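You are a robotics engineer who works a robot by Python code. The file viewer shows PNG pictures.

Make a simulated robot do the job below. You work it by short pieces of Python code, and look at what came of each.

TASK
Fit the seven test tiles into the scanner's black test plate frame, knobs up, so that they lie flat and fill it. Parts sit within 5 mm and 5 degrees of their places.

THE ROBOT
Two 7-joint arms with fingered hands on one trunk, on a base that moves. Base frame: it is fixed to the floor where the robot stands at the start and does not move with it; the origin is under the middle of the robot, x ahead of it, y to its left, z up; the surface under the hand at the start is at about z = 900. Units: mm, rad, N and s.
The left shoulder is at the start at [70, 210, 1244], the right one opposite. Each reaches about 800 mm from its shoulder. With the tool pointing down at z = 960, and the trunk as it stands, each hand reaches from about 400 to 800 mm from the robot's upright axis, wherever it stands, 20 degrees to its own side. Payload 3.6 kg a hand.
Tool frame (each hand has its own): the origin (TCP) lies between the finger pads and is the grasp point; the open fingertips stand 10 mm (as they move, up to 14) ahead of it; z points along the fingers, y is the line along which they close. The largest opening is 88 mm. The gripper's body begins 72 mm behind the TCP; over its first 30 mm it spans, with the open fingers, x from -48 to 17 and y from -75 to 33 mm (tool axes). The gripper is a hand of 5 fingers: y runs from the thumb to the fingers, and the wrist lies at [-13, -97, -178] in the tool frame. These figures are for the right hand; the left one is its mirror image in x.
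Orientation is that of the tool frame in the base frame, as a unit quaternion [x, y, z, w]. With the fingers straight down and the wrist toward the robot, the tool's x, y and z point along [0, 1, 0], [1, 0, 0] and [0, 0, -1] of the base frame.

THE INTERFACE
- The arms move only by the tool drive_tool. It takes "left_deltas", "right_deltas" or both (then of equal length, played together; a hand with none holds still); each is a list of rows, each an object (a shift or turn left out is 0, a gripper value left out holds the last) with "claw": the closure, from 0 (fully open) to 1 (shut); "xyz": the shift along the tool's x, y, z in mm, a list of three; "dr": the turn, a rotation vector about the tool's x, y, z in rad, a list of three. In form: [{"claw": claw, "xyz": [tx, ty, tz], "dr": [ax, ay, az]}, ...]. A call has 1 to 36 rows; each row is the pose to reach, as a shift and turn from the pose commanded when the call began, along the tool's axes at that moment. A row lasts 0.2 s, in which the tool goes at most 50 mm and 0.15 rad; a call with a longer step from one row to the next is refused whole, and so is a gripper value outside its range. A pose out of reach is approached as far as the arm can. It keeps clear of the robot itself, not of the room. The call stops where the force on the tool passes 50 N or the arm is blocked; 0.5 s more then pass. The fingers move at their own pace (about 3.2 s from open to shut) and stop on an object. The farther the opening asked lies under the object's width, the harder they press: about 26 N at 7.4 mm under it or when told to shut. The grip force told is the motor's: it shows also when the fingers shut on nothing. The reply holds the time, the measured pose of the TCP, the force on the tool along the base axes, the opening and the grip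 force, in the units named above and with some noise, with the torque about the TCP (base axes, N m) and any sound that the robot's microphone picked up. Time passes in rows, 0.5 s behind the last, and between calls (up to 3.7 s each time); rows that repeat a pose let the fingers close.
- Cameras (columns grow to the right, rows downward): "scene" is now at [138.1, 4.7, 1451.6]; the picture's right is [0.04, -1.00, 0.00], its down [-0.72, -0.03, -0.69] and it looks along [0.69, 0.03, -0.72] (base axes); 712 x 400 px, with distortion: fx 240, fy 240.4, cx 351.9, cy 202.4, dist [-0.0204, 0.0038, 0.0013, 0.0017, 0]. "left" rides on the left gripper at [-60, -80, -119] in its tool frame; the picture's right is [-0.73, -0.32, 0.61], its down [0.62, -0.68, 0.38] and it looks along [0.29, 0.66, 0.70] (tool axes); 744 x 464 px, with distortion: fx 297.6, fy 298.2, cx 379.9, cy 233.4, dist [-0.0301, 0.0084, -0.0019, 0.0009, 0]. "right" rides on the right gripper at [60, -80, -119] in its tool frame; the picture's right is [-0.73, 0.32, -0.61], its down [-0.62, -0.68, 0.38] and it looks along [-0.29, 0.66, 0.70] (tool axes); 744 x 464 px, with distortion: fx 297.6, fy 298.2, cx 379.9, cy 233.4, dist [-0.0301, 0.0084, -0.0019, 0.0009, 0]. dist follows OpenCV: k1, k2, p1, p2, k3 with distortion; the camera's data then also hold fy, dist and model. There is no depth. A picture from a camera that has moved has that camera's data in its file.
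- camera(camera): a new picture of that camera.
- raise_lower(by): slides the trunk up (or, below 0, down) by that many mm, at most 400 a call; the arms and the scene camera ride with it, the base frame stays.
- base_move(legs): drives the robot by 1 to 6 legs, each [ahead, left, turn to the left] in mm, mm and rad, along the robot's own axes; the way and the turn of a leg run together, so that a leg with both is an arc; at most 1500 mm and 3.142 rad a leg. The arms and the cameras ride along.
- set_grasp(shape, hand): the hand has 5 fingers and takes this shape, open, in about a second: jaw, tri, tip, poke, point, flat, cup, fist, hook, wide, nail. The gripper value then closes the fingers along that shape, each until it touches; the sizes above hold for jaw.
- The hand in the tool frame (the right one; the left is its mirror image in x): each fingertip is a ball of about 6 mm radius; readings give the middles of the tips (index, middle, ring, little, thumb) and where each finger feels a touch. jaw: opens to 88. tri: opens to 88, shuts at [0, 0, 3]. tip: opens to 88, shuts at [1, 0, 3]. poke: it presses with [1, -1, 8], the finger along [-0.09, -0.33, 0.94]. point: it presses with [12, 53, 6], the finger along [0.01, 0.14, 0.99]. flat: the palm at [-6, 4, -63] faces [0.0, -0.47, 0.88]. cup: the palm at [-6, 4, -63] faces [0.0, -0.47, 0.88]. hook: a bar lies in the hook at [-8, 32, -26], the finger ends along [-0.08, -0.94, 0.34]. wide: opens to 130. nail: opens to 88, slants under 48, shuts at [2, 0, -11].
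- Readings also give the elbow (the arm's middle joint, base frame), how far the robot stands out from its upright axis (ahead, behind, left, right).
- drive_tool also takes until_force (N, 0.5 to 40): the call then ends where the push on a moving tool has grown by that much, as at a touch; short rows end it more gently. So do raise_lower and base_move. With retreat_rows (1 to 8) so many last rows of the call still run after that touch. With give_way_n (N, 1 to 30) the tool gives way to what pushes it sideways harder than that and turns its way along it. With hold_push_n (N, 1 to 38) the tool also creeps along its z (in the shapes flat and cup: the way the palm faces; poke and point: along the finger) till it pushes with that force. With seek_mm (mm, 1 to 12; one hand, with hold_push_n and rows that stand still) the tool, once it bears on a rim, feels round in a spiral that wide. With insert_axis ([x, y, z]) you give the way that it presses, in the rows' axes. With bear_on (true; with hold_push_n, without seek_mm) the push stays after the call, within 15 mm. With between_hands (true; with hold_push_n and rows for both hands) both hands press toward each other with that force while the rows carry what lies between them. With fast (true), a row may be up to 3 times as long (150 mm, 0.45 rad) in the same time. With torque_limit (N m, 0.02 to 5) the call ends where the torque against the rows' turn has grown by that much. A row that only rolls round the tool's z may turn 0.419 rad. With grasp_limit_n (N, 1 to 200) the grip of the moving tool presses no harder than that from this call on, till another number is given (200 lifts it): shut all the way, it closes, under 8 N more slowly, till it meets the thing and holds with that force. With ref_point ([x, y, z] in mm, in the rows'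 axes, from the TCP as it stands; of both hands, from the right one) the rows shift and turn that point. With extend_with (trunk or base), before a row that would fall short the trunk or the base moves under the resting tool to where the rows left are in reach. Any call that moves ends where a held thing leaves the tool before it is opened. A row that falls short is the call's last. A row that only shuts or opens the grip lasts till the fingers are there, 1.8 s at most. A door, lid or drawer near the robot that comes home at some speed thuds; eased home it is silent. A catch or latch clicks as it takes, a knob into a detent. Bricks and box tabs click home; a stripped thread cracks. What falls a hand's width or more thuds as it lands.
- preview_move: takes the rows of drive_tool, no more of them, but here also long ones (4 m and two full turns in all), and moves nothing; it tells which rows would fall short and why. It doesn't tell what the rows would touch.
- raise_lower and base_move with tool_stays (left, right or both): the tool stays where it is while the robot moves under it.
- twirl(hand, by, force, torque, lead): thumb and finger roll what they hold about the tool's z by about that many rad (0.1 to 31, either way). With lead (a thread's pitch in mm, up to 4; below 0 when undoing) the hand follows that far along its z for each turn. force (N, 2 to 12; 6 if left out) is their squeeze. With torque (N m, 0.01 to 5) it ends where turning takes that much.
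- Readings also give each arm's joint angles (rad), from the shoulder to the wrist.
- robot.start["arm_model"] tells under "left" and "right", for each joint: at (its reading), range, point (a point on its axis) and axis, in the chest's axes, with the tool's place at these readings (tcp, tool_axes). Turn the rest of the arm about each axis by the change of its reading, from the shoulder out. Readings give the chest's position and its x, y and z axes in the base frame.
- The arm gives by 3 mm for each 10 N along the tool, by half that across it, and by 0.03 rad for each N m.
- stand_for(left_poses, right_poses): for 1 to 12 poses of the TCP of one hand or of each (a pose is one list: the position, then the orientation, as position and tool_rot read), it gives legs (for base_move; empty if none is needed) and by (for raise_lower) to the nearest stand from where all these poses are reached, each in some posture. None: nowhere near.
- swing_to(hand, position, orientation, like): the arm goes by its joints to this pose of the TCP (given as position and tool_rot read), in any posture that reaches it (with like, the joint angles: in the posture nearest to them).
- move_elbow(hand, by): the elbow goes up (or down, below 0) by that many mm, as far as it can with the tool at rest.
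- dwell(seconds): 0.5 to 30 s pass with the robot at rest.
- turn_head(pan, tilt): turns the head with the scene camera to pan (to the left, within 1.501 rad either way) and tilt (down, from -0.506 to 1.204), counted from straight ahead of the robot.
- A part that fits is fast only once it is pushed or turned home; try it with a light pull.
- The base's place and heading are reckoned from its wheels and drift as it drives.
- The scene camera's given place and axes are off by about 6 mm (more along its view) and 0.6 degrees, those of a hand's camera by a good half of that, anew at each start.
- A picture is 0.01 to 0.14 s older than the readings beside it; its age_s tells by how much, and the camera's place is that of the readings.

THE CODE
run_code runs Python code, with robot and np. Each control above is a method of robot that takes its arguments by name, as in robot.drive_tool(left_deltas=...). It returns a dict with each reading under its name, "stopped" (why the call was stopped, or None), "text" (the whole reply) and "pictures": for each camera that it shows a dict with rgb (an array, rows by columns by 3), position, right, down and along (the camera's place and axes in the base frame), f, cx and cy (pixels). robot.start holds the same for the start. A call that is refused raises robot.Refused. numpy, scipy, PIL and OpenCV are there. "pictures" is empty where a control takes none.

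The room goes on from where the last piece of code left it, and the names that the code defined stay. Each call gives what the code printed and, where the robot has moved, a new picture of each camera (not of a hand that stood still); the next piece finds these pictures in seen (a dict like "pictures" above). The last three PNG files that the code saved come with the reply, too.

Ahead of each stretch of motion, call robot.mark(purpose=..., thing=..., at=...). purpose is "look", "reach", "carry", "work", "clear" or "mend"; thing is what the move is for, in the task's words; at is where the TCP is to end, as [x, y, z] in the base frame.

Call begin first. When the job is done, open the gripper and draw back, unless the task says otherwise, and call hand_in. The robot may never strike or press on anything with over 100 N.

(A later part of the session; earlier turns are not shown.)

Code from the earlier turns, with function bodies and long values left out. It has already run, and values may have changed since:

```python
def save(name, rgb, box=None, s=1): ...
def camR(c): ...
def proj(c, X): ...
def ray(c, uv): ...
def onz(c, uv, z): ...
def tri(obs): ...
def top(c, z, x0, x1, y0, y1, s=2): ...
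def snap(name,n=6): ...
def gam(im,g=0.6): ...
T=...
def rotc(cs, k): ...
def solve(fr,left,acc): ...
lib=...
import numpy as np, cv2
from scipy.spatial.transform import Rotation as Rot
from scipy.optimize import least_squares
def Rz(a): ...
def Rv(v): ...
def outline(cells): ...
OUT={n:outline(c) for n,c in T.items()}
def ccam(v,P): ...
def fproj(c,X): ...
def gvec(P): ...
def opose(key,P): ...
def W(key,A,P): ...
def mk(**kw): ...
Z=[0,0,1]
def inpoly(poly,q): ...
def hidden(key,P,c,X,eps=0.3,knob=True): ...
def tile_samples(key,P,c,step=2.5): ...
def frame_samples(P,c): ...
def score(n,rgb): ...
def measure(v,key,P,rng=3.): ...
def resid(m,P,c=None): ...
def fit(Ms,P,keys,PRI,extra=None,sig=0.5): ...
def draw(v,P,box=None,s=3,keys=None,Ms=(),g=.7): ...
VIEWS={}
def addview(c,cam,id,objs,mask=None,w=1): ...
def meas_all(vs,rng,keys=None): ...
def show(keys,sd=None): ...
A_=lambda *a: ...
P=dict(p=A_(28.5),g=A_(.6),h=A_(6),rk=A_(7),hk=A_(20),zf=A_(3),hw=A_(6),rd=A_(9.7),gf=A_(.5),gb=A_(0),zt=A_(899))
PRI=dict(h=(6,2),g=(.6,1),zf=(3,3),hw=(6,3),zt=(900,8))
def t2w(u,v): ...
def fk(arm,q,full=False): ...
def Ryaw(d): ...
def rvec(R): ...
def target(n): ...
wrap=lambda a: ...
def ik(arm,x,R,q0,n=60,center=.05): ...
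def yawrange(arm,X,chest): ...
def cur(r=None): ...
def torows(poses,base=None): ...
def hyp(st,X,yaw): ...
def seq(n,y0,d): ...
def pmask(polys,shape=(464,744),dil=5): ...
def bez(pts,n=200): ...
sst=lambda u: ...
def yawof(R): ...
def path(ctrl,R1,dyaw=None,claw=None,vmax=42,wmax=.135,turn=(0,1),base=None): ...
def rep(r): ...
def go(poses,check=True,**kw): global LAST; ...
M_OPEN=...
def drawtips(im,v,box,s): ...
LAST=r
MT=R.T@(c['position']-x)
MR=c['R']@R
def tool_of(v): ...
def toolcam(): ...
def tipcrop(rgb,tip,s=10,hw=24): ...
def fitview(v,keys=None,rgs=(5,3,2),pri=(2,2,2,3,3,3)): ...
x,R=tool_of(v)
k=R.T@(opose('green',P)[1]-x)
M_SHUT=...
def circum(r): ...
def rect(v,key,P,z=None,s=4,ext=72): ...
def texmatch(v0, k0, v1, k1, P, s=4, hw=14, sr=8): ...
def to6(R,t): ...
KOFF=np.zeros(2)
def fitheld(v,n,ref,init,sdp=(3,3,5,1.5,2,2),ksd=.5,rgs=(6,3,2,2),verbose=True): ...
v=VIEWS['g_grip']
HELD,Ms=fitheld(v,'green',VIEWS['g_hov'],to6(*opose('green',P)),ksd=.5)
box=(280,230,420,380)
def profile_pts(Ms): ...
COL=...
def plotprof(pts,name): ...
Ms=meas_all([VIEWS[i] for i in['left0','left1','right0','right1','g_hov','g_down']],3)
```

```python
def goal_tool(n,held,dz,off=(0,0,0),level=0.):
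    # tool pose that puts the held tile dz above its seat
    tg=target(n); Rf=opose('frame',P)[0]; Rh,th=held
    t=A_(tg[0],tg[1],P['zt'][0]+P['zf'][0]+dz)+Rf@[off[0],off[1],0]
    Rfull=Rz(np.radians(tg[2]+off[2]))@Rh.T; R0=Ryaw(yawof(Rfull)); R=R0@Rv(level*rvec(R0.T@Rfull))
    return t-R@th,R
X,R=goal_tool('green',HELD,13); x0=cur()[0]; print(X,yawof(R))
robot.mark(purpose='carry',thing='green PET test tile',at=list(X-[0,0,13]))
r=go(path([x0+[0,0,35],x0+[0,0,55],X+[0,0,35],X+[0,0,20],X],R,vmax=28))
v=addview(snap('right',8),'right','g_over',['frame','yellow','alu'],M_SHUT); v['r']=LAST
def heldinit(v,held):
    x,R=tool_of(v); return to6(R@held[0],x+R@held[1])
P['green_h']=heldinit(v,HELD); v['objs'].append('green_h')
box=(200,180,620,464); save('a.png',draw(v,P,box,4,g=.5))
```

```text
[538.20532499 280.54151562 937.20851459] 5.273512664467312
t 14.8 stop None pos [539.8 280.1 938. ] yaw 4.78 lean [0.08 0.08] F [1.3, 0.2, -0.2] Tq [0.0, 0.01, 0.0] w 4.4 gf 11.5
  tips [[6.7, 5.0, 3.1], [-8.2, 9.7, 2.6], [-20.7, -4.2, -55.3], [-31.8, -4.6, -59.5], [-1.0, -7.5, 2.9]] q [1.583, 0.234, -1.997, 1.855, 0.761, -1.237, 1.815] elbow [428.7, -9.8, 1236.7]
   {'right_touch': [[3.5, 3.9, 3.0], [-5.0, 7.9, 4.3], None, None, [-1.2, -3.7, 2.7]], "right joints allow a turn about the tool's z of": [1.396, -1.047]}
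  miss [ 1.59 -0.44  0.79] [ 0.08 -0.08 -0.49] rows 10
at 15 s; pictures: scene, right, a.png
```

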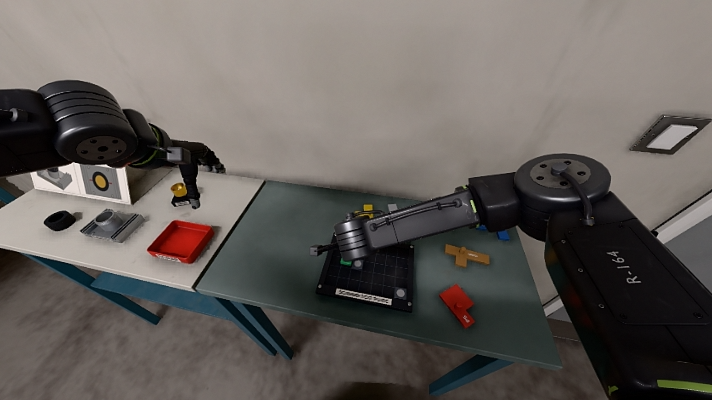

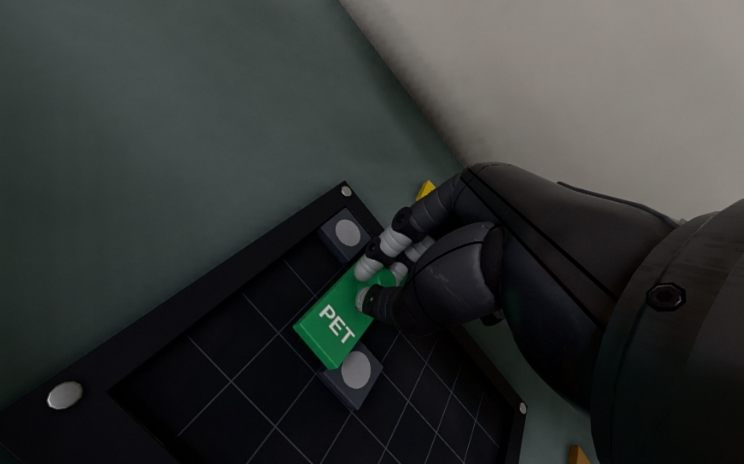

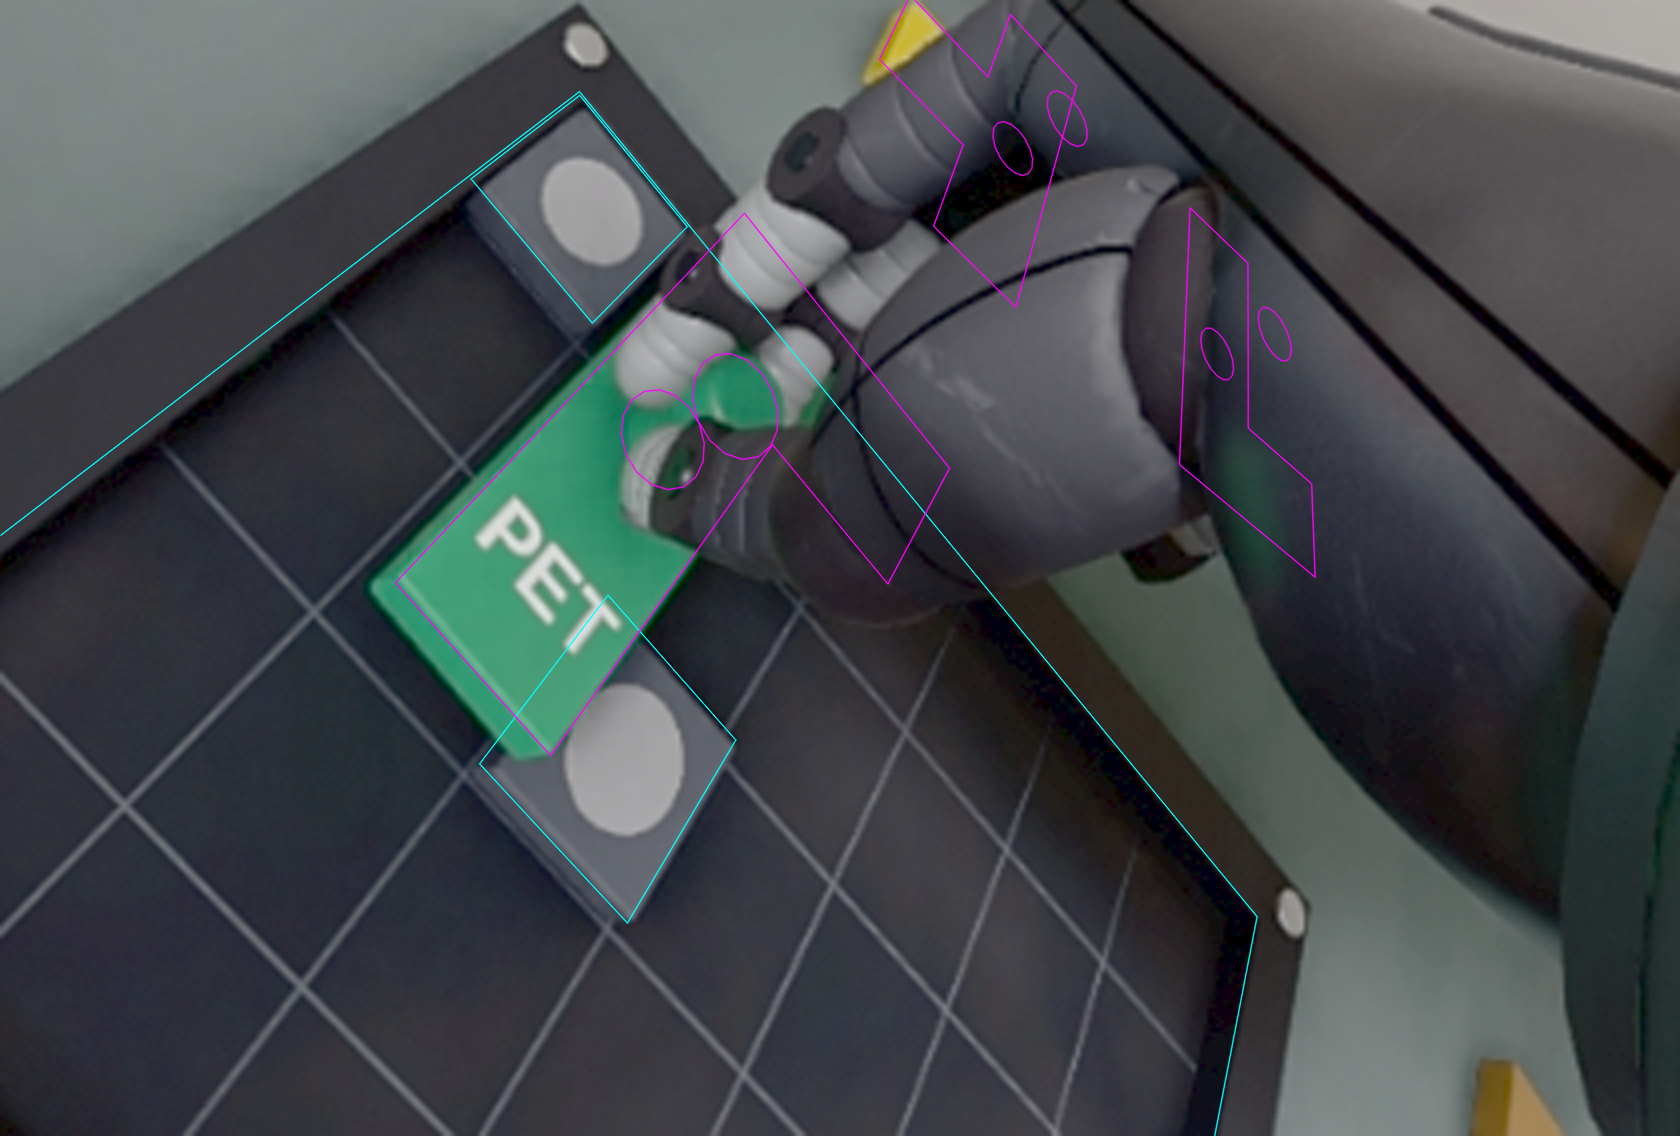

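```python
GK=['p','g','h','rk','hk','zf','hw','rd','gf','gb','ro','hr']
P['ro']=A_(.6); P['gb']=A_(.3); P['hr']=A_(7.); P['gf']=A_(0.3)
PRI.update(ro=(.7,.3),gb=(.3,.6),hr=(7,2),gf=(.3,1),h=(7.5,1))
def tile_samples(key,P,c,step=2.):
    n=key.split('_')[0]; V,O=OUT[n]; R,t=opose(key,P); o=R.T@(c['position']-t); p=P['p'][0]; S=[]
    inn=key.endswith('_in')
    for i in range(len(V)):
        a,b=V[i],V[(i+1)%len(V)]; oa,ob=O[i],O[(i+1)%len(V)]; Ln=np.linalg.norm(b-a)*p; d=(b-a)/np.linalg.norm(b-a); nn=np.array([d[1],-d[0]])
        sl=((o[:2]-a*p)@nn+P['g'][0])/(o[2]-4); an=np.arctan(abs(sl))
        for s in np.arange(3,Ln-2.9,step)/Ln:
            q=a+(b-a)*s; gg=oa+(ob-oa)*s
            if sl>0:
                if inn: continue
                A=mk(p=q,g=gg,gb=-nn) if sl*P['h'][0]/2>P['gb'][0] else mk(p=q,g=gg,h=[0,0,.5])
            else: A=mk(p=q,g=gg,h=Z,ro=[*(nn*(np.cos(an)-1)),np.sin(an)-1])
            S.append((A,[d[0],d[1],0],[nn[0],nn[1],0],'bot' if sl>0 else 'top'))
    return S
v=VIEWS['g_over']; Ms=fitview(v,['frame'],rgs=(6,3,2))
VIEWS['g_down']['mask']=pmask([[(345,320),(350,306),(372,304),(398,303),(412,270),(394,279),(383,266),(372,264),(362,252),(372,232),(385,214),(412,190),(470,160),(744,190),(744,464),(592,464),(590,420),(540,375),(505,318),(470,335),(425,355),(385,349),(355,339)]],dil=3)
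BA=['scene0','scene1','left0','left1','right0','right1','g_hov','g_down','g_over']
static=list(T)+['frame']
keys=static+['g','h','gb','ro','zf','hw','rd','zt','m_left','m_right','m_scene','b_0']
for i in['scene0','scene1']: VIEWS[i]['w']=.25
for it in range(2):
    Ms=meas_all([VIEWS[i] for i in BA],1.5,static); sd=fit(Ms,P,keys+['v_'+i for i in BA],PRI,sig=.3)
show(keys+['v_'+i for i in BA],sd)
print([(m['v']['id'],m['key'],len(m['uv']),round(float(np.sqrt(np.mean(resid(m,P)**2))),2)) for m in Ms if m['v']['id'][:2]=='g_'])
def frametop(v,z,s=6,g=.45,ext=(85,113),grid=True):
    R,t=opose('frame',P); X,Y=np.meshgrid(ext[0]-np.arange(2*ext[0]*s)/s,ext[1]-np.arange(2*ext[1]*s)/s,indexing='ij')
    uv=fproj(ccam(v,P),np.stack([X,Y,np.full_like(X,P['zf'][0]+z)],-1).reshape(-1,3)@R.T+t).reshape(X.shape+(2,)).astype(np.float32)
    im=cv2.remap(gam(v['rgb'],g),uv[...,0],uv[...,1],cv2.INTER_CUBIC)
    if grid:
        for i in np.arange(-2.5,3): im[int((ext[0]-i*28)*s),::6]=(255,255,0)
        for i in np.arange(-3.5,4): im[::6,int((ext[1]-i*28)*s)]=(255,255,0)
    return im
save('a.png',frametop(v,P['hw'][0])); save('b.png',frametop(v,0))
```

```text
g_over [-1.49 -0.67 -0.24  2.03  1.14  0.49] sd [0.26 0.26 0.14 1.42 1.42 0.71] [('frame', 169, 0.12)]
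  tool by vision [538.64 279.69 936.77] yaw 4.88 lean [ 0.24 -0.02] minus reading [-1.16 -0.41 -1.23]
green [618.66 416.46 -14.8 ] [1.67 1.42 0.12]
yellow [681.17 225.5    2.12] [1.68 1.44 0.13]
alu [686.12 145.08   8.45] [1.71 1.45 0.15]
white [666.51   8.73 -28.4 ] [1.78 1.45 0.14]
blue [ 649.39 -131.93   -6.08] [1.9  1.45 0.15]
brown [556.45 -22.39 -16.96] [1.8  1.42 0.12]
red [409.7   27.77  30.74] [1.77 1.44 0.13]
frame [504.92 226.56  -9.09] [1.68 1.41 0.11]
g [0.37] [0.02]
h [7.86] [0.19]
gb [0.63] [0.07]
ro [0.77] [0.27]
zf [6.08] [0.16]
hw [7.1] [0.08]
rd [9.08] [0.02]
zt [899.6] [1.69]
m_left [-1.83 -0.49  3.44 -0.32  2.83  1.09] [1.46 1.44 1.94 2.   2.02 2.05]
m_right [-0.62  3.16  1.8   0.19 -2.69  0.23] [1.43 1.42 1.87 1.52 1.33 1.59]
m_scene [ 1.42 -8.72 -4.89 -4.42 -7.28  4.59] [1.99 2.22 2.12 3.1  2.67 2.38]
b_0 [ 0.18  0.61 -0.67] [1.13 0.97 1.84]
v_scene0 [-0.16 -0.52 -0.71 -0.48 -1.17  0.93] [1.07 1.08 1.02 2.01 1.99 1.99]
v_scene1 [ 0.29 -0.27  0.52 -0.09  0.24 -0.35] [1.07 1.07 1.01 2.02 1.98 1.98]
v_left0 [-1.49  0.42  0.87 -0.06  0.55 -0.63] [0.93 0.97 0.94 1.83 1.85 1.82]
v_left1 [ 0.83 -0.6  -0.32 -0.07  0.56  1.05] [0.92 0.94 0.94 1.83 1.96 1.81]
v_right0 [ 1.35  1.33 -0.25  1.72 -3.63  2.1 ] [0.78 0.89 0.72 1.51 1.49 1.5 ]
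v_right1 [ 0.95  1.01  0.84 -0.15 -1.71 -0.32] [0.41 0.5  0.42 1.3  1.26 1.01]
v_g_hov [ 1.03  0.73  0.32 -0.21 -0.43 -0.58] [0.35 0.36 0.35 1.53 1.38 1.16]
v_g_down [ 0.12  0.12 -0.24 -1.63  1.1   0.35] [0.26 0.25 0.27 1.28 1.29 1.11]
v_g_over [-0.34 -0.24  0.2   1.17  0.59 -0.75] [0.25 0.24 0.25 1.1  1.07 1.  ]
[('g_hov', 'green', 73, 0.1), ('g_hov', 'yellow', 59, 0.1), ('g_hov', 'alu', 23, 0.13), ('g_hov', 'frame', 15, 0.18), ('g_down', 'green', 20, 0.06), ('g_down', 'frame', 7, 0.12), ('g_over', 'frame', 169, 0.09)]
at 15 s; pictures: a.png, b.png
```

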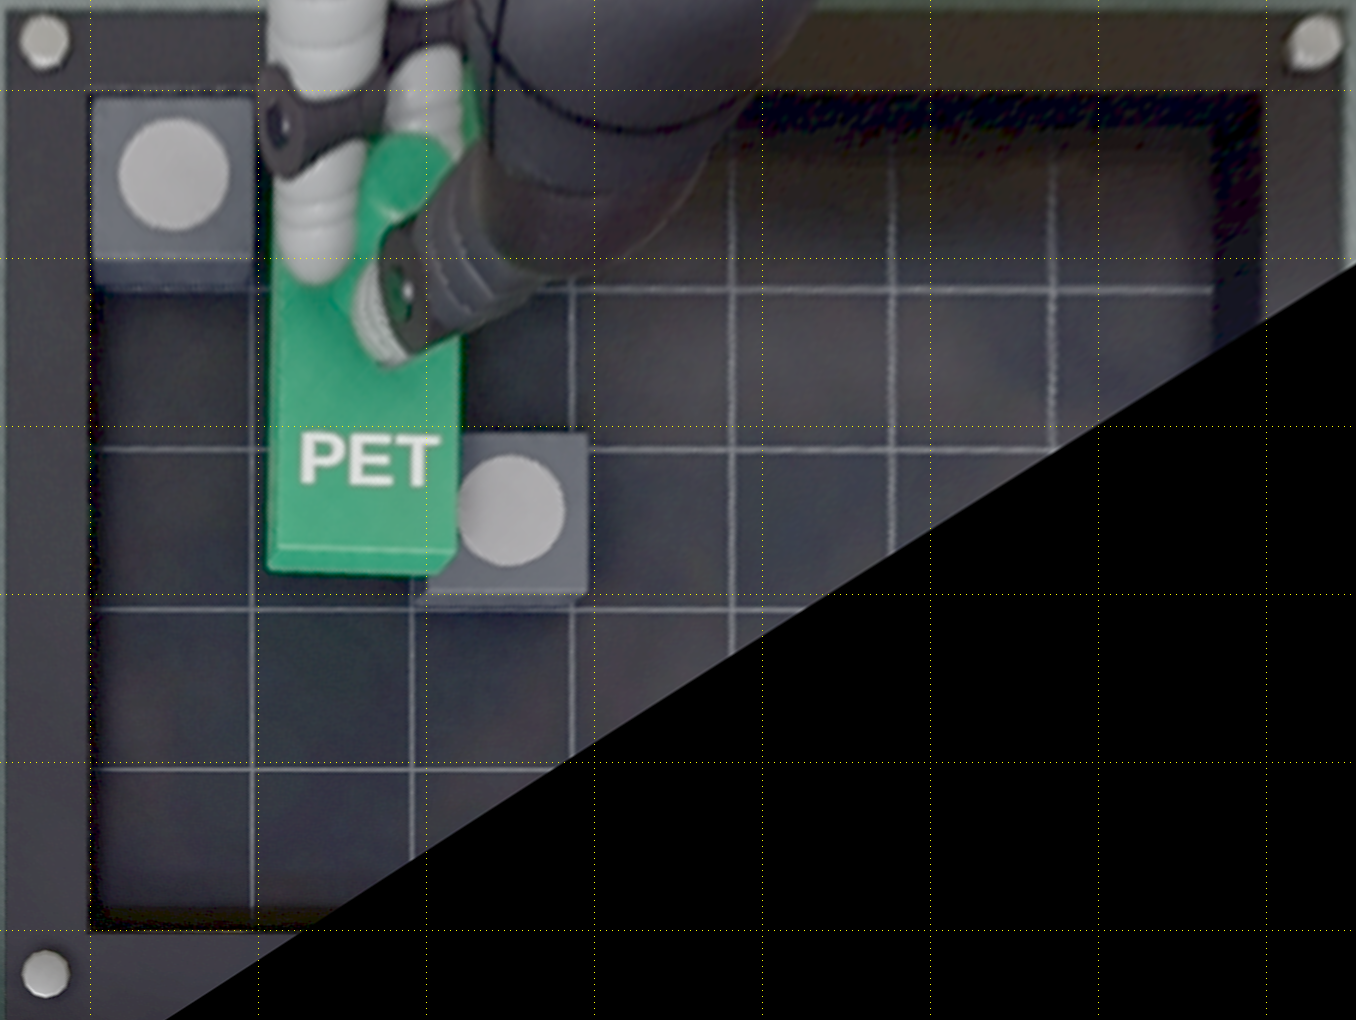

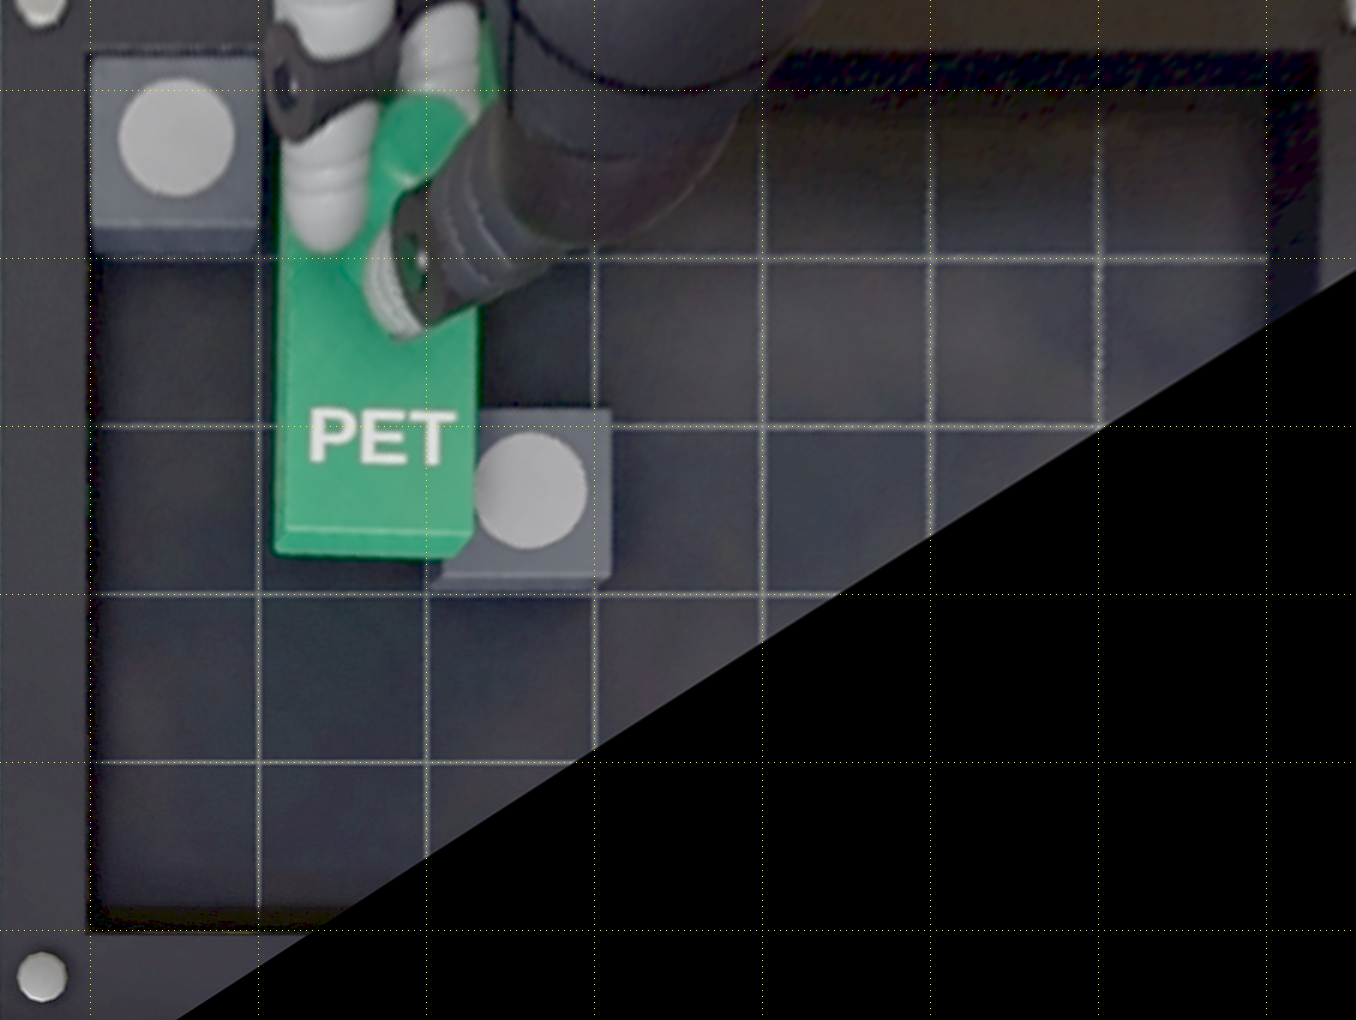

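```python
Rs=[ccam(VIEWS[i],P)['R']@cur(VIEWS[i]['r'])[1] for i in['g_hov','g_down','g_over']]
tc=MR@(-MT+A_(-.5,0,0)); MR=Rot.from_matrix(Rs).mean().as_matrix(); MT=-MR.T@tc; print(MT)
Ms=fitview(VIEWS['g_down'],rgs=(3,2)); P['v_g_grip']=P['v_g_down'].copy()
def seaterr(n,k=None):
    k=k or n+'_h'; R,t=opose(k,P); tg=target(n); Rf=opose('frame',P)[0]
    e=Rf.T@(t-[tg[0],tg[1],P['zt'][0]+P['zf'][0]]); a=wrap(P[k][2]-tg[2])
    print('  SEAT ERR',k,'(frame axes)',np.round(e,2),'deg',round(a,2)); return e,a
for i in['g_grip','g_over']:
    v=VIEWS[i]
    for ref in['g_hov','g_down']:
        H,Ms=fitheld(v,'green',VIEWS[ref],heldinit(v,HELD),ksd=3,rgs=(4,3,2))
        if i=='g_over': seaterr('green')
box=(280,230,420,380); save('a.png',draw(v,P,box,8,Ms=Ms))
```

```text
[  58.78568524  -81.43529513 -118.84083443]
g_down [ 0.28  0.15 -0.48 -0.79  0.49  1.04] sd [0.5  0.39 0.59 2.65 2.78 1.77] [('green', 20, 0.05), ('frame', 6, 0.09)]
  tool by vision [618.63 416.05 918.41] yaw 0.06 lean [-0.13  0.07] minus reading [ 1.33 -2.35 -0.79]
green_h [620.4  414.76 -14.23 899.32   0.4    1.33] sd [0.19 0.18 0.23 0.56 0.41 0.85] edges 50 0.44 tex 10 0.041
  in tool [-1.31  1.8  19.05] knob minus tips [ 0.01 -0.28] tips [-1.4  2.4  2.8] 9.9
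green_h [620.21 414.83 -14.58 899.6   -0.13   1.72] sd [0.21 0.19 0.26 0.63 0.47 0.93] edges 50 0.54 tex 7 0.041
  in tool [-1.24  1.6  18.78] knob minus tips [ 0.23 -0.37] tips [-1.4  2.4  2.8] 9.9
green_h [540.47 277.95  -9.88 920.58   2.76   0.99] sd [0.2  0.16 0.23 0.58 0.41 0.88] edges 49 0.28 tex 10 0.113
  in tool [ 0.01  0.68 15.79] knob minus tips [ 1.81 -1.12] tips [-2.4  2.   2.9] 9.6
  SEAT ERR green_h (frame axes) [-1.02  0.36 14.89] deg -0.79
green_h [540.38 277.92 -10.12 920.71   1.73   1.31] sd [0.21 0.15 0.25 0.62 0.43 0.96] edges 49 0.18 tex 7 0.093
  in tool [-0.02  0.59 15.66] knob minus tips [ 2.01 -1.12] tips [-2.4  2.   2.9] 9.6
  SEAT ERR green_h (frame axes) [-1.1   0.32 15.03] deg -1.03
at 15 s; pictures: a.png
```

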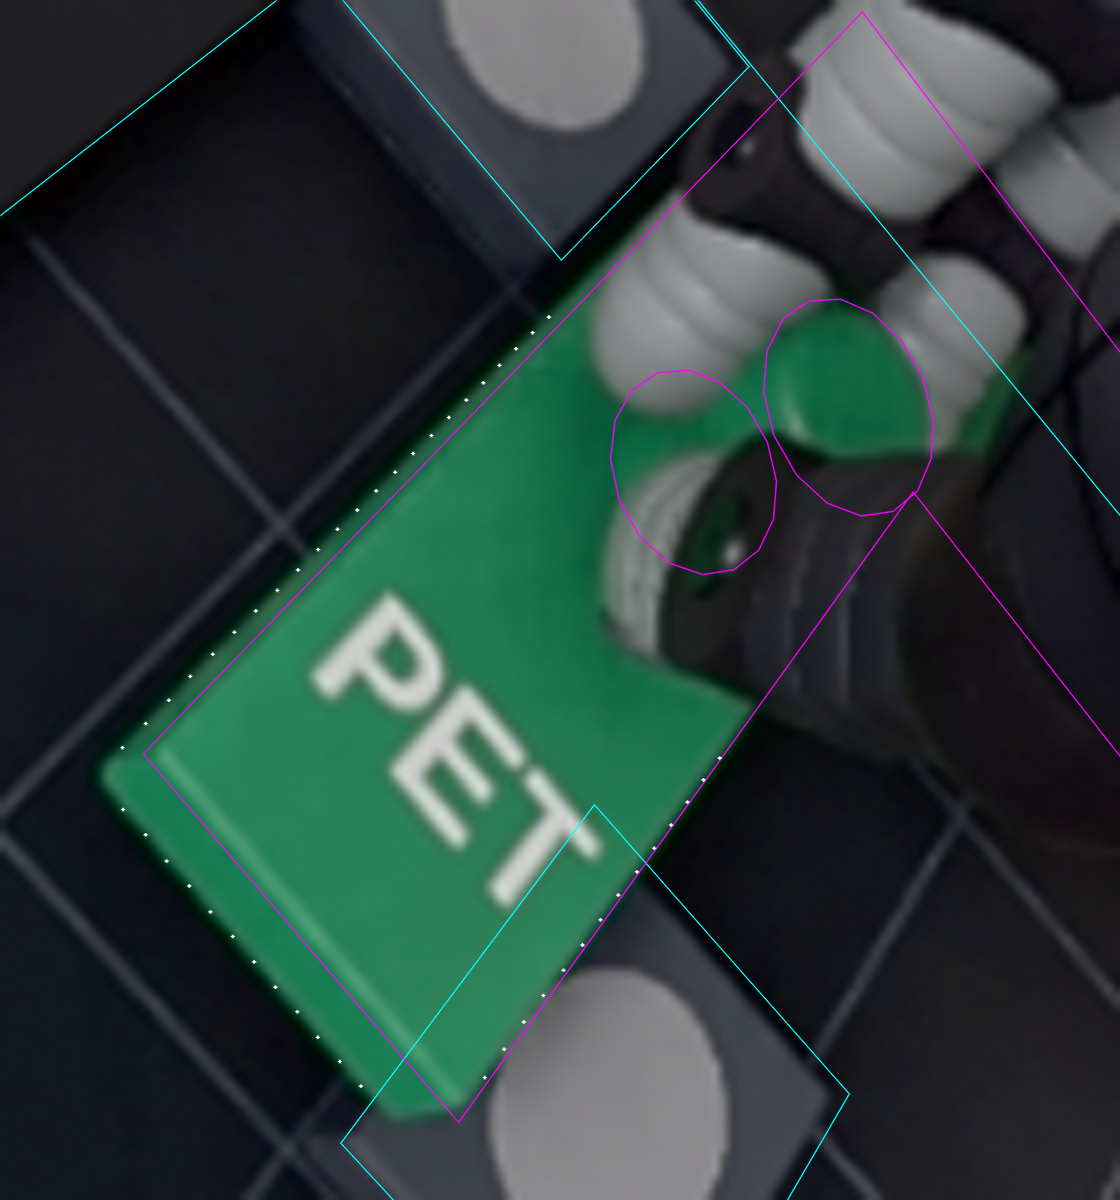

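```python
_score0=score
def score(n,rgb):
    lin=(rgb/255.)**2.2; r,g,b=lin[...,0],lin[...,1],lin[...,2]
    if n=='frame': return _score0(n,rgb)
    return 400*dict(green=g-r,yellow=(r+g)/2-.8*b,blue=b-r,red=r-g,brown=r-.8*b,alu=(r+b)/2,white=(r+b)/2)[n]
def fitheld(v,n,refs,init,sdp=(3,3,5,.5,1,1),ksd=.3,rgs=(5,3,2,2),verbose=True,k=None):
    k=k or n+'_h'; P[k]=np.array(init,float); v['objs']=[q for q in v['objs'] if q.split('_')[0]!=n]+[k]
    x,R=tool_of(v); c=ccam(v,P); kc,kr=circum(v['r']); init=np.array(init,float); z=np.r_[init,0]
    for rg in rgs:
        Ms=meas_all([v],rg,[k]); m=Ms[0]
        tm=[texmatch(ref,kk,v,k,P) for ref,kk in refs] if rg<=3 else []
        L=np.concatenate([np.zeros((0,3))]+[a for a,b in tm]); uv=np.concatenate([np.zeros((0,2))]+[b for a,b in tm])
        def parts(z):
            Q=dict(P); Q[k]=z[:6]; Rk,t=opose(k,Q); o=R.T@(t-x); a=R.T@Rk[:,2]
            return resid(m,Q,c)+z[6],(fproj(c,L@Rk.T+t)-uv).ravel(),(o+a*(kc[2]-o[2])/a[2])[:2]-kc[:2]
        def f(z):
            e,t,kn=parts(z); e=np.r_[e/max(.4,rg/5),t/.2]
            return np.r_[np.sign(e)*np.sqrt(np.log1p(e*e)),(kn-KOFF)/ksd,(z[:6]-init)/sdp,z[6]/.4]
        s=least_squares(f,z); z=s.x; P[k]=z[:6].copy()
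    sd=np.sqrt(np.diag(np.linalg.inv(s.jac.T@s.jac))); Rk,t=opose(k,P); e,tx,kn=parts(z)
    if verbose:
        print(k,np.round(P[k],2),'sd',np.round(sd[:6],2),'edges',len(e),np.round(np.sqrt(np.mean(e**2)),2),'bias',round(z[6],2),'tex',len(L),np.round(np.sqrt(np.mean(tx**2)),2) if len(L) else '')
        print('  in tool',np.round(R.T@(t-x),2),'rel yaw',round(wrap(P[k][2]-yawof(R)),2),'knob minus tips',np.round(kn,2),'tips',np.round(kc,1),round(kr,1))
    return (R.T@Rk,R.T@(t-x)),Ms
for it in range(2):
    Ms=meas_all([VIEWS[i] for i in BA],1.5,static); sd=fit(Ms,P,keys+['v_'+i for i in BA],PRI,sig=.3)
show(['frame','g','h','gb','ro','zf','zt'],sd)
print([(m['v']['id'],m['key'],len(m['uv']),round(float(np.sqrt(np.mean(resid(m,P)**2))),2)) for m in Ms if m['v']['id'][:2]=='g_'])
P['v_g_grip']=P['v_g_down'].copy()
refs=[(VIEWS['g_hov'],'green')]
H0,Ms0=fitheld(VIEWS['g_grip'],'green',refs,A_(620.4,414.8,-14.2,P['zt'][0],0,0),k='green_g')
H,Ms=fitheld(VIEWS['g_over'],'green',refs,heldinit(VIEWS['g_over'],H0)); seaterr('green')
H,Ms=fitheld(VIEWS['g_over'],'green',[(VIEWS['g_grip'],'green_g')],heldinit(VIEWS['g_over'],H0)); seaterr('green')
save('a.png',np.hstack([draw(VIEWS['g_grip'],P,box,6,Ms=Ms0),draw(VIEWS['g_over'],P,box,6,Ms=Ms)]))
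```

```text
frame [504.29 226.79  -9.14] [1.68 1.44 0.12]
g [0.75] [0.02]
h [7.49] [0.25]
gb [-0.25] [0.18]
ro [1.27] [0.26]
zf [5.33] [0.25]
zt [900.82] [1.7]
[('g_hov', 'green', 61, 0.13), ('g_hov', 'yellow', 57, 0.09), ('g_hov', 'alu', 26, 0.09), ('g_hov', 'frame', 15, 0.15), ('g_down', 'green', 37, 0.6), ('g_down', 'frame', 6, 0.1), ('g_over', 'frame', 162, 0.09)]
green_g [619.88 413.86 -15.71 900.76  -2.43   1.27] sd [0.26 0.22 0.23 0.36 0.57 0.75] edges 28 0.67 bias -0.3 tex 10 0.06
  in tool [-2.52  1.77 18.08] rel yaw -15.7 knob minus tips [-0.45 -0.35] tips [-1.4  2.4  2.8] 9.9
green_h [541.02 274.92 -12.3  918.89  -3.38   1.91] sd [0.27 0.23 0.28 0.36 0.58 0.77] edges 27 0.73 bias -0.08 tex 10 0.09
  in tool [-3.31  1.52 17.92] rel yaw -17.15 knob minus tips [-0.03  0.13] tips [-2.4  2.   2.9] 9.6
  SEAT ERR green_h (frame axes) [ 0.62 -2.65 12.73] deg -3.16
green_h [540.98 274.91 -12.35 918.88  -3.3    1.95] sd [0.27 0.23 0.27 0.36 0.56 0.76] edges 27 0.71 bias -0.11 tex 9 0.06
  in tool [-3.32  1.49 17.94] rel yaw -17.19 knob minus tips [-0.07  0.1 ] tips [-2.4  2.   2.9] 9.6
  SEAT ERR green_h (frame axes) [ 0.59 -2.67 12.72] deg -3.21
at 15 s; pictures: a.png
```

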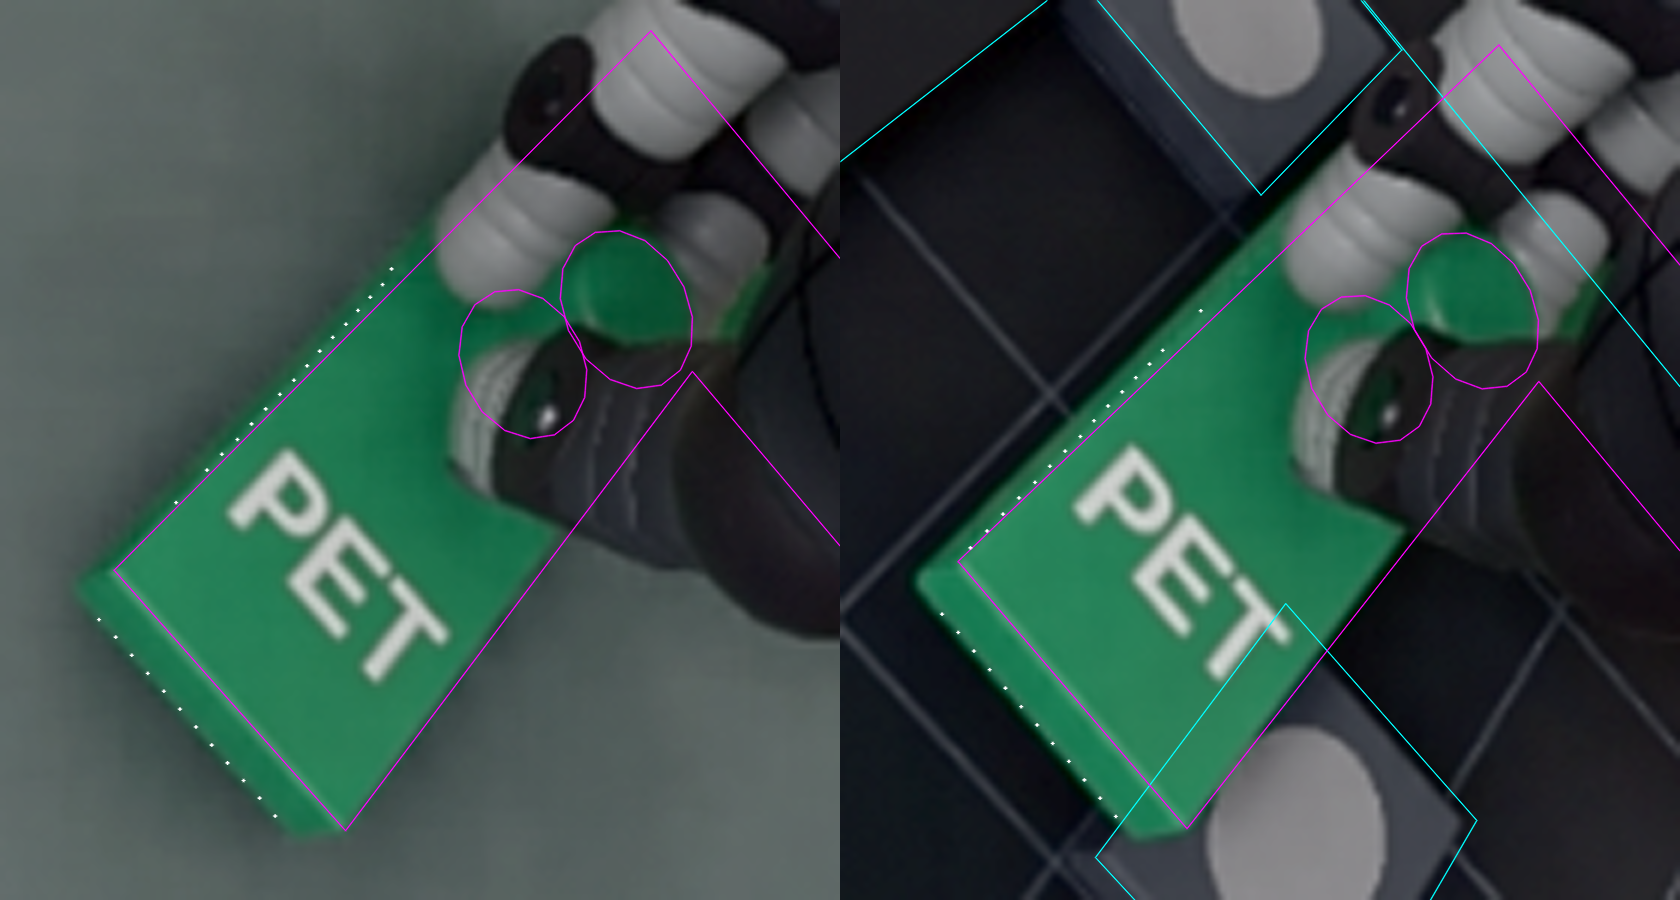

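```python
score=_score0
src=lib[lib.index('def measure'):lib.index('def resid')].replace('eps=.3 if k2==key','eps=1.3 if k2==key'); exec(src)
P['g']=A_(.37);P['h']=A_(7.9);P['gb']=A_(.63);P['ro']=A_(.77);P['zf']=A_(6.08);P['zt']=A_(900.05)
PRI['ro']=(.77,.1)
for it in range(3):
    Ms=meas_all([VIEWS[i] for i in BA],2 if it==0 else 1.5,static); sd=fit(Ms,P,keys+['v_'+i for i in BA],PRI,sig=.3)
show(['frame','green','g','h','gb','ro','zf','zt'],sd)
print([(m['v']['id'],m['key'],len(m['uv']),round(float(np.sqrt(np.mean(resid(m,P)**2))),2)) for m in Ms if m['v']['id'][:2]=='g_'])
P['v_g_grip']=P['v_g_down'].copy()
refs=[(VIEWS['g_hov'],'green'),(VIEWS['g_down'],'green')]
for ksd in(3,.3):
  H0,Ms0=fitheld(VIEWS['g_grip'],'green',refs,A_(*(P['green']+[1.7,-1.7,.5]),P['zt'][0],0,0),k='green_g',ksd=ksd,rgs=(3,2,1.5))
  H,Ms=fitheld(VIEWS['g_over'],'green',refs,heldinit(VIEWS['g_over'],H0),ksd=ksd,rgs=(3,2,1.5)); seaterr('green')
save('a.png',np.hstack([draw(VIEWS['g_grip'],P,box,6,Ms=Ms0),draw(VIEWS['g_over'],P,box,6,Ms=Ms)]))
```

```text
frame [504.23 226.9   -9.13] [1.66 1.41 0.11]
green [618.11 416.5  -14.85] [1.65 1.41 0.12]
g [0.4] [0.02]
h [8.14] [0.11]
gb [0.63] [0.05]
ro [0.79] [0.1]
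zf [6.53] [0.14]
zt [899.43] [1.69]
[('g_hov', 'green', 97, 0.11), ('g_hov', 'yellow', 63, 0.13), ('g_hov', 'alu', 35, 0.14), ('g_hov', 'frame', 15, 0.15), ('g_down', 'green', 50, 0.37), ('g_down', 'frame', 7, 0.1), ('g_over', 'frame', 168, 0.1)]
green_g [619.83 415.29 -14.08 899.65   0.49   1.1 ] sd [0.25 0.19 0.2  0.42 0.37 0.62] edges 50 0.41 bias -0.13 tex 18 0.11
  in tool [-1.18  1.82 18.96] rel yaw -14.08 knob minus tips [ 0.1  -0.35] tips [-1.4  2.4  2.8] 9.9
green_h [540.97 277.33  -9.97 918.3    2.59   1.03] sd [0.27 0.18 0.19 0.43 0.37 0.64] edges 49 0.29 bias 0.58 tex 18 0.17
  in tool [-1.03  1.73 18.31] rel yaw -14.83 knob minus tips [ 0.69 -0.03] tips [-2.4  2.   2.9] 9.6
  SEAT ERR green_h (frame axes) [ 0.27 -0.37 12.35] deg -0.84
green_g [619.93 415.2  -14.06 899.43   0.45   1.09] sd [0.22 0.16 0.2  0.34 0.36 0.63] edges 50 0.41 bias -0.09 tex 18 0.11
  in tool [-1.27  1.92 19.17] rel yaw -14.06 knob minus tips [ 0.02 -0.25] tips [-1.4  2.4  2.8] 9.9
green_h [541.22 277.13 -10.11 917.87   2.87   0.82] sd [0.23 0.14 0.19 0.34 0.36 0.64] edges 49 0.23 bias 0.71 tex 18 0.22
  in tool [-1.25  1.96 18.75] rel yaw -14.96 knob minus tips [0.37 0.14] tips [-2.4  2.   2.9] 9.6
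  SEAT ERR green_h (frame axes) [ 0.55 -0.54 11.92] deg -0.98
at 15 s; pictures: a.png
```

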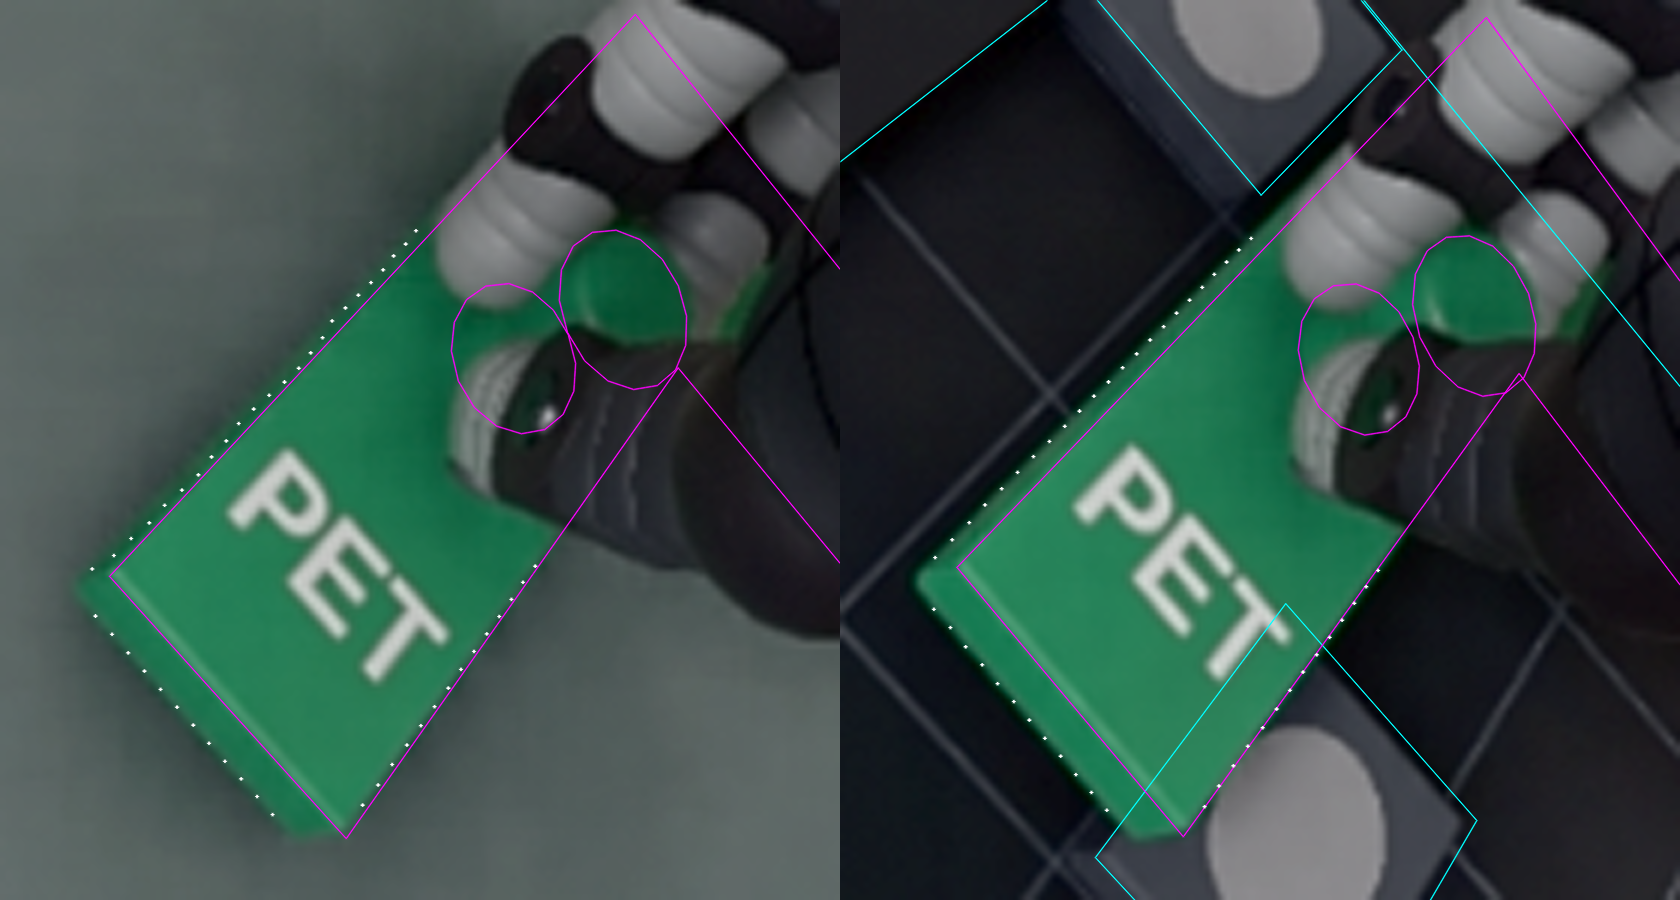

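```python
LUMA=set()
def score(n,rgb):
    return rgb@[.299,.587,.114] if n in LUMA else _score0(n,rgb)
LUMA={'green'}
v=VIEWS['g_over']
for sdp in[(3,3,5,.5,1,1),(3,3,5,.4,.4,.4)]:
    H,Ms=fitheld(v,'green',refs,heldinit(v,H0),sdp=sdp,ksd=.4,rgs=(3,2,1.5)); seaterr('green')
LUMA=set()
save('a.png',draw(v,P,box,8,Ms=Ms))
```

```text
green_h [541.16 277.22  -9.99 917.91   2.87   0.97] sd [0.25 0.16 0.19 0.37 0.38 0.66] edges 48 0.33 bias 0.59 tex 18 0.21
  in tool [-1.16  1.91 18.71] rel yaw -14.85 knob minus tips [0.47 0.14] tips [-2.4  2.   2.9] 9.6
  SEAT ERR green_h (frame axes) [ 0.48 -0.46 11.95] deg -0.86
green_h [541.28 277.08  -9.65 917.76   1.44   1.08] sd [0.19 0.14 0.18 0.31 0.29 0.36] edges 43 0.47 bias 0.57 tex 18 0.16
  in tool [-1.31  2.02 18.86] rel yaw -14.5 knob minus tips [0.71 0.31] tips [-2.4  2.   2.9] 9.6
  SEAT ERR green_h (frame axes) [ 0.61 -0.58 11.81] deg -0.52
at 15 s; pictures: a.png
```

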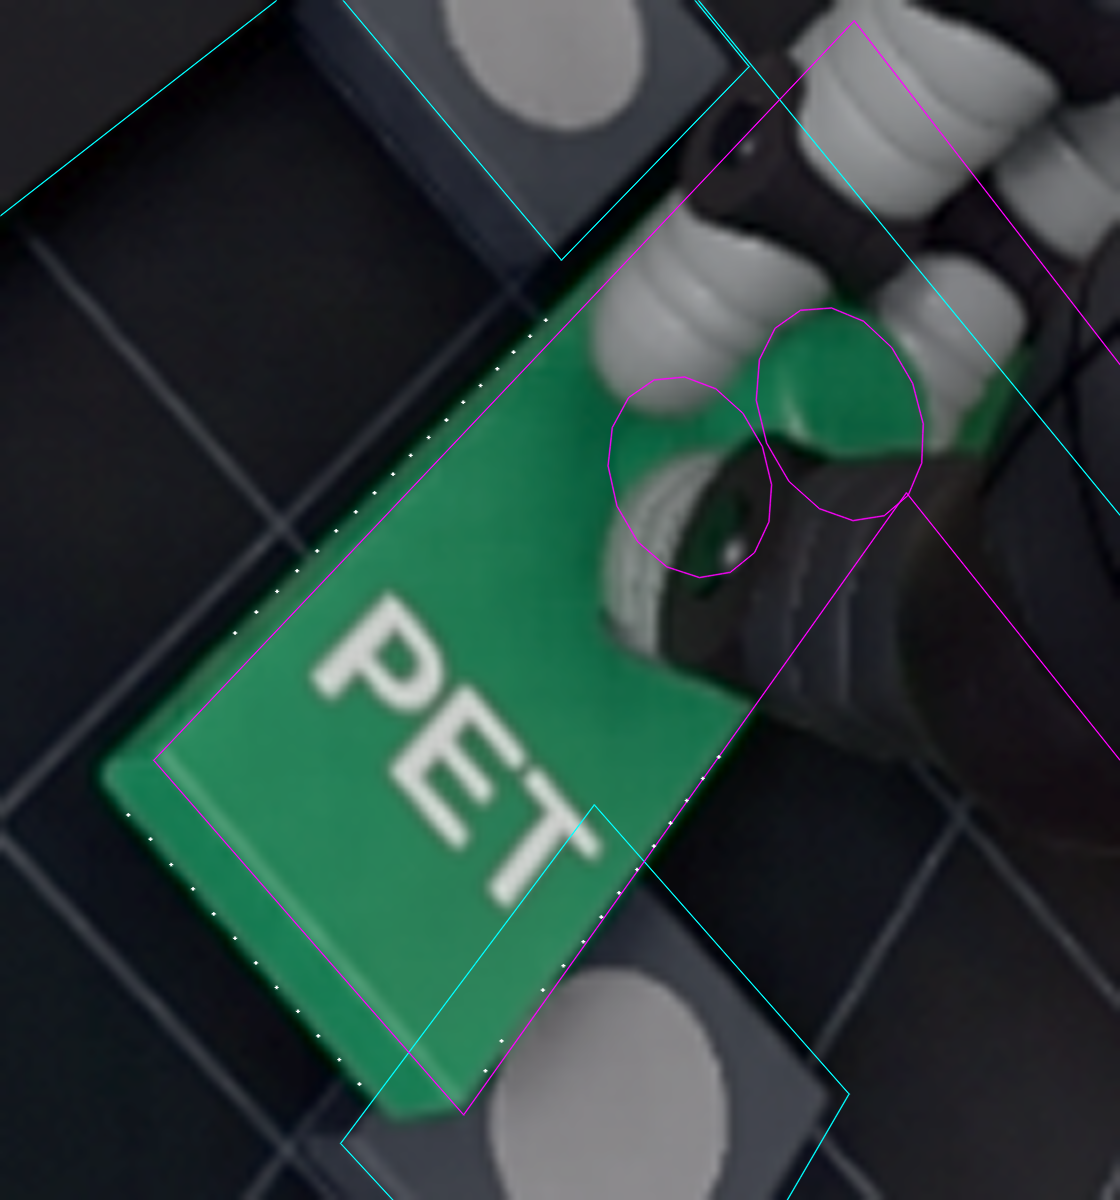

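```python
def insert(e,a,extra=.7,force=3,tilt=(0,0),zs=None):
    x0,R0=cur(); Rf=opose('frame',P)[0]; dR=Rv(np.radians([-tilt[0],-tilt[1],-a])); th=R0@H[1]
    d=-Rf@[e[0],e[1],0]+th-dR@th; D=e[2]+extra
    zs=np.r_[min(1.5,D/3),min(3,D/2),np.arange(5,D-1,2.),D] if zs is None else zs
    ps=[(x0+d-[0,0,z],dR@R0) for z in zs]
    r=go(ps,until_force=force); print('  went down',round(x0[2]-cur()[0][2],1),'of',round(e[2],1)); return r
r=insert(A_(.7,-.5,11.9),-.8)
v=addview(snap('right',8),'right','g_in',['frame'],M_SHUT); v['r']=LAST; P['v_g_in']=P['v_g_over'].copy()
P['green_h']=heldinit(v,H); v['objs'].append('green_h'); fitview(v,['frame'],rgs=(4,2))
H2,Ms=fitheld(v,'green',refs,heldinit(v,H),ksd=.4,rgs=(3,2,1.5)); seaterr('green')
box=(260,200,440,400); save('a.png',draw(v,P,box,6,Ms=Ms,g=.5))
```

```text
t 16.8 stop None pos [536.7 280.4 925.4] yaw 6.0 lean [ 0.17 -0.15] F [-0.5, 0.5, 1.0] Tq [0.01, 0.0, 0.03] w 4.2 gf 12.2
  tips [[7.1, 4.7, 2.8], [-8.2, 9.7, 2.6], [-20.7, -4.2, -55.3], [-31.8, -4.6, -59.5], [-0.2, -7.8, 1.9]] q [1.557, 0.23, -2.009, 1.843, 0.73, -1.22, 1.81] elbow [425.7, -9.5, 1227.2]
   {'right_touch': [[4.7, 4.0, 2.6], [-5.1, 8.0, 4.3], None, None, [-0.9, -4.2, 1.8]], "right joints allow a turn about the tool's z of": [1.571, -1.047]}
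  miss [-2.47 -0.27  0.  ] [-0.24 -0.09  0.42] rows 7
  went down 12.6 of 11.9
g_in [ 0.17  0.84 -0.97  0.81  0.29 -1.16] sd [0.23 0.24 0.13 1.35 1.35 0.66] [('frame', 157, 0.11)]
  tool by vision [536.99 278.94 924.5 ] yaw 5.96 lean [ 0.09 -0.1 ] minus reading [ 0.29 -1.46 -0.9 ]
green_h [539.   278.15  -8.45 905.91   2.27   0.76] sd [0.24 0.15 0.19 0.37 0.36 0.63] edges 49 0.2 bias 0.42 tex 18 0.17
  in tool [-0.96  1.89 18.6 ] rel yaw -14.41 knob minus tips [0.66 0.25] tips [-2.3  1.8  2.4] 9.8
  SEAT ERR green_h (frame axes) [-1.81  0.13 -0.04] deg 0.68
at 17 s; pictures: scene, right, a.png
```

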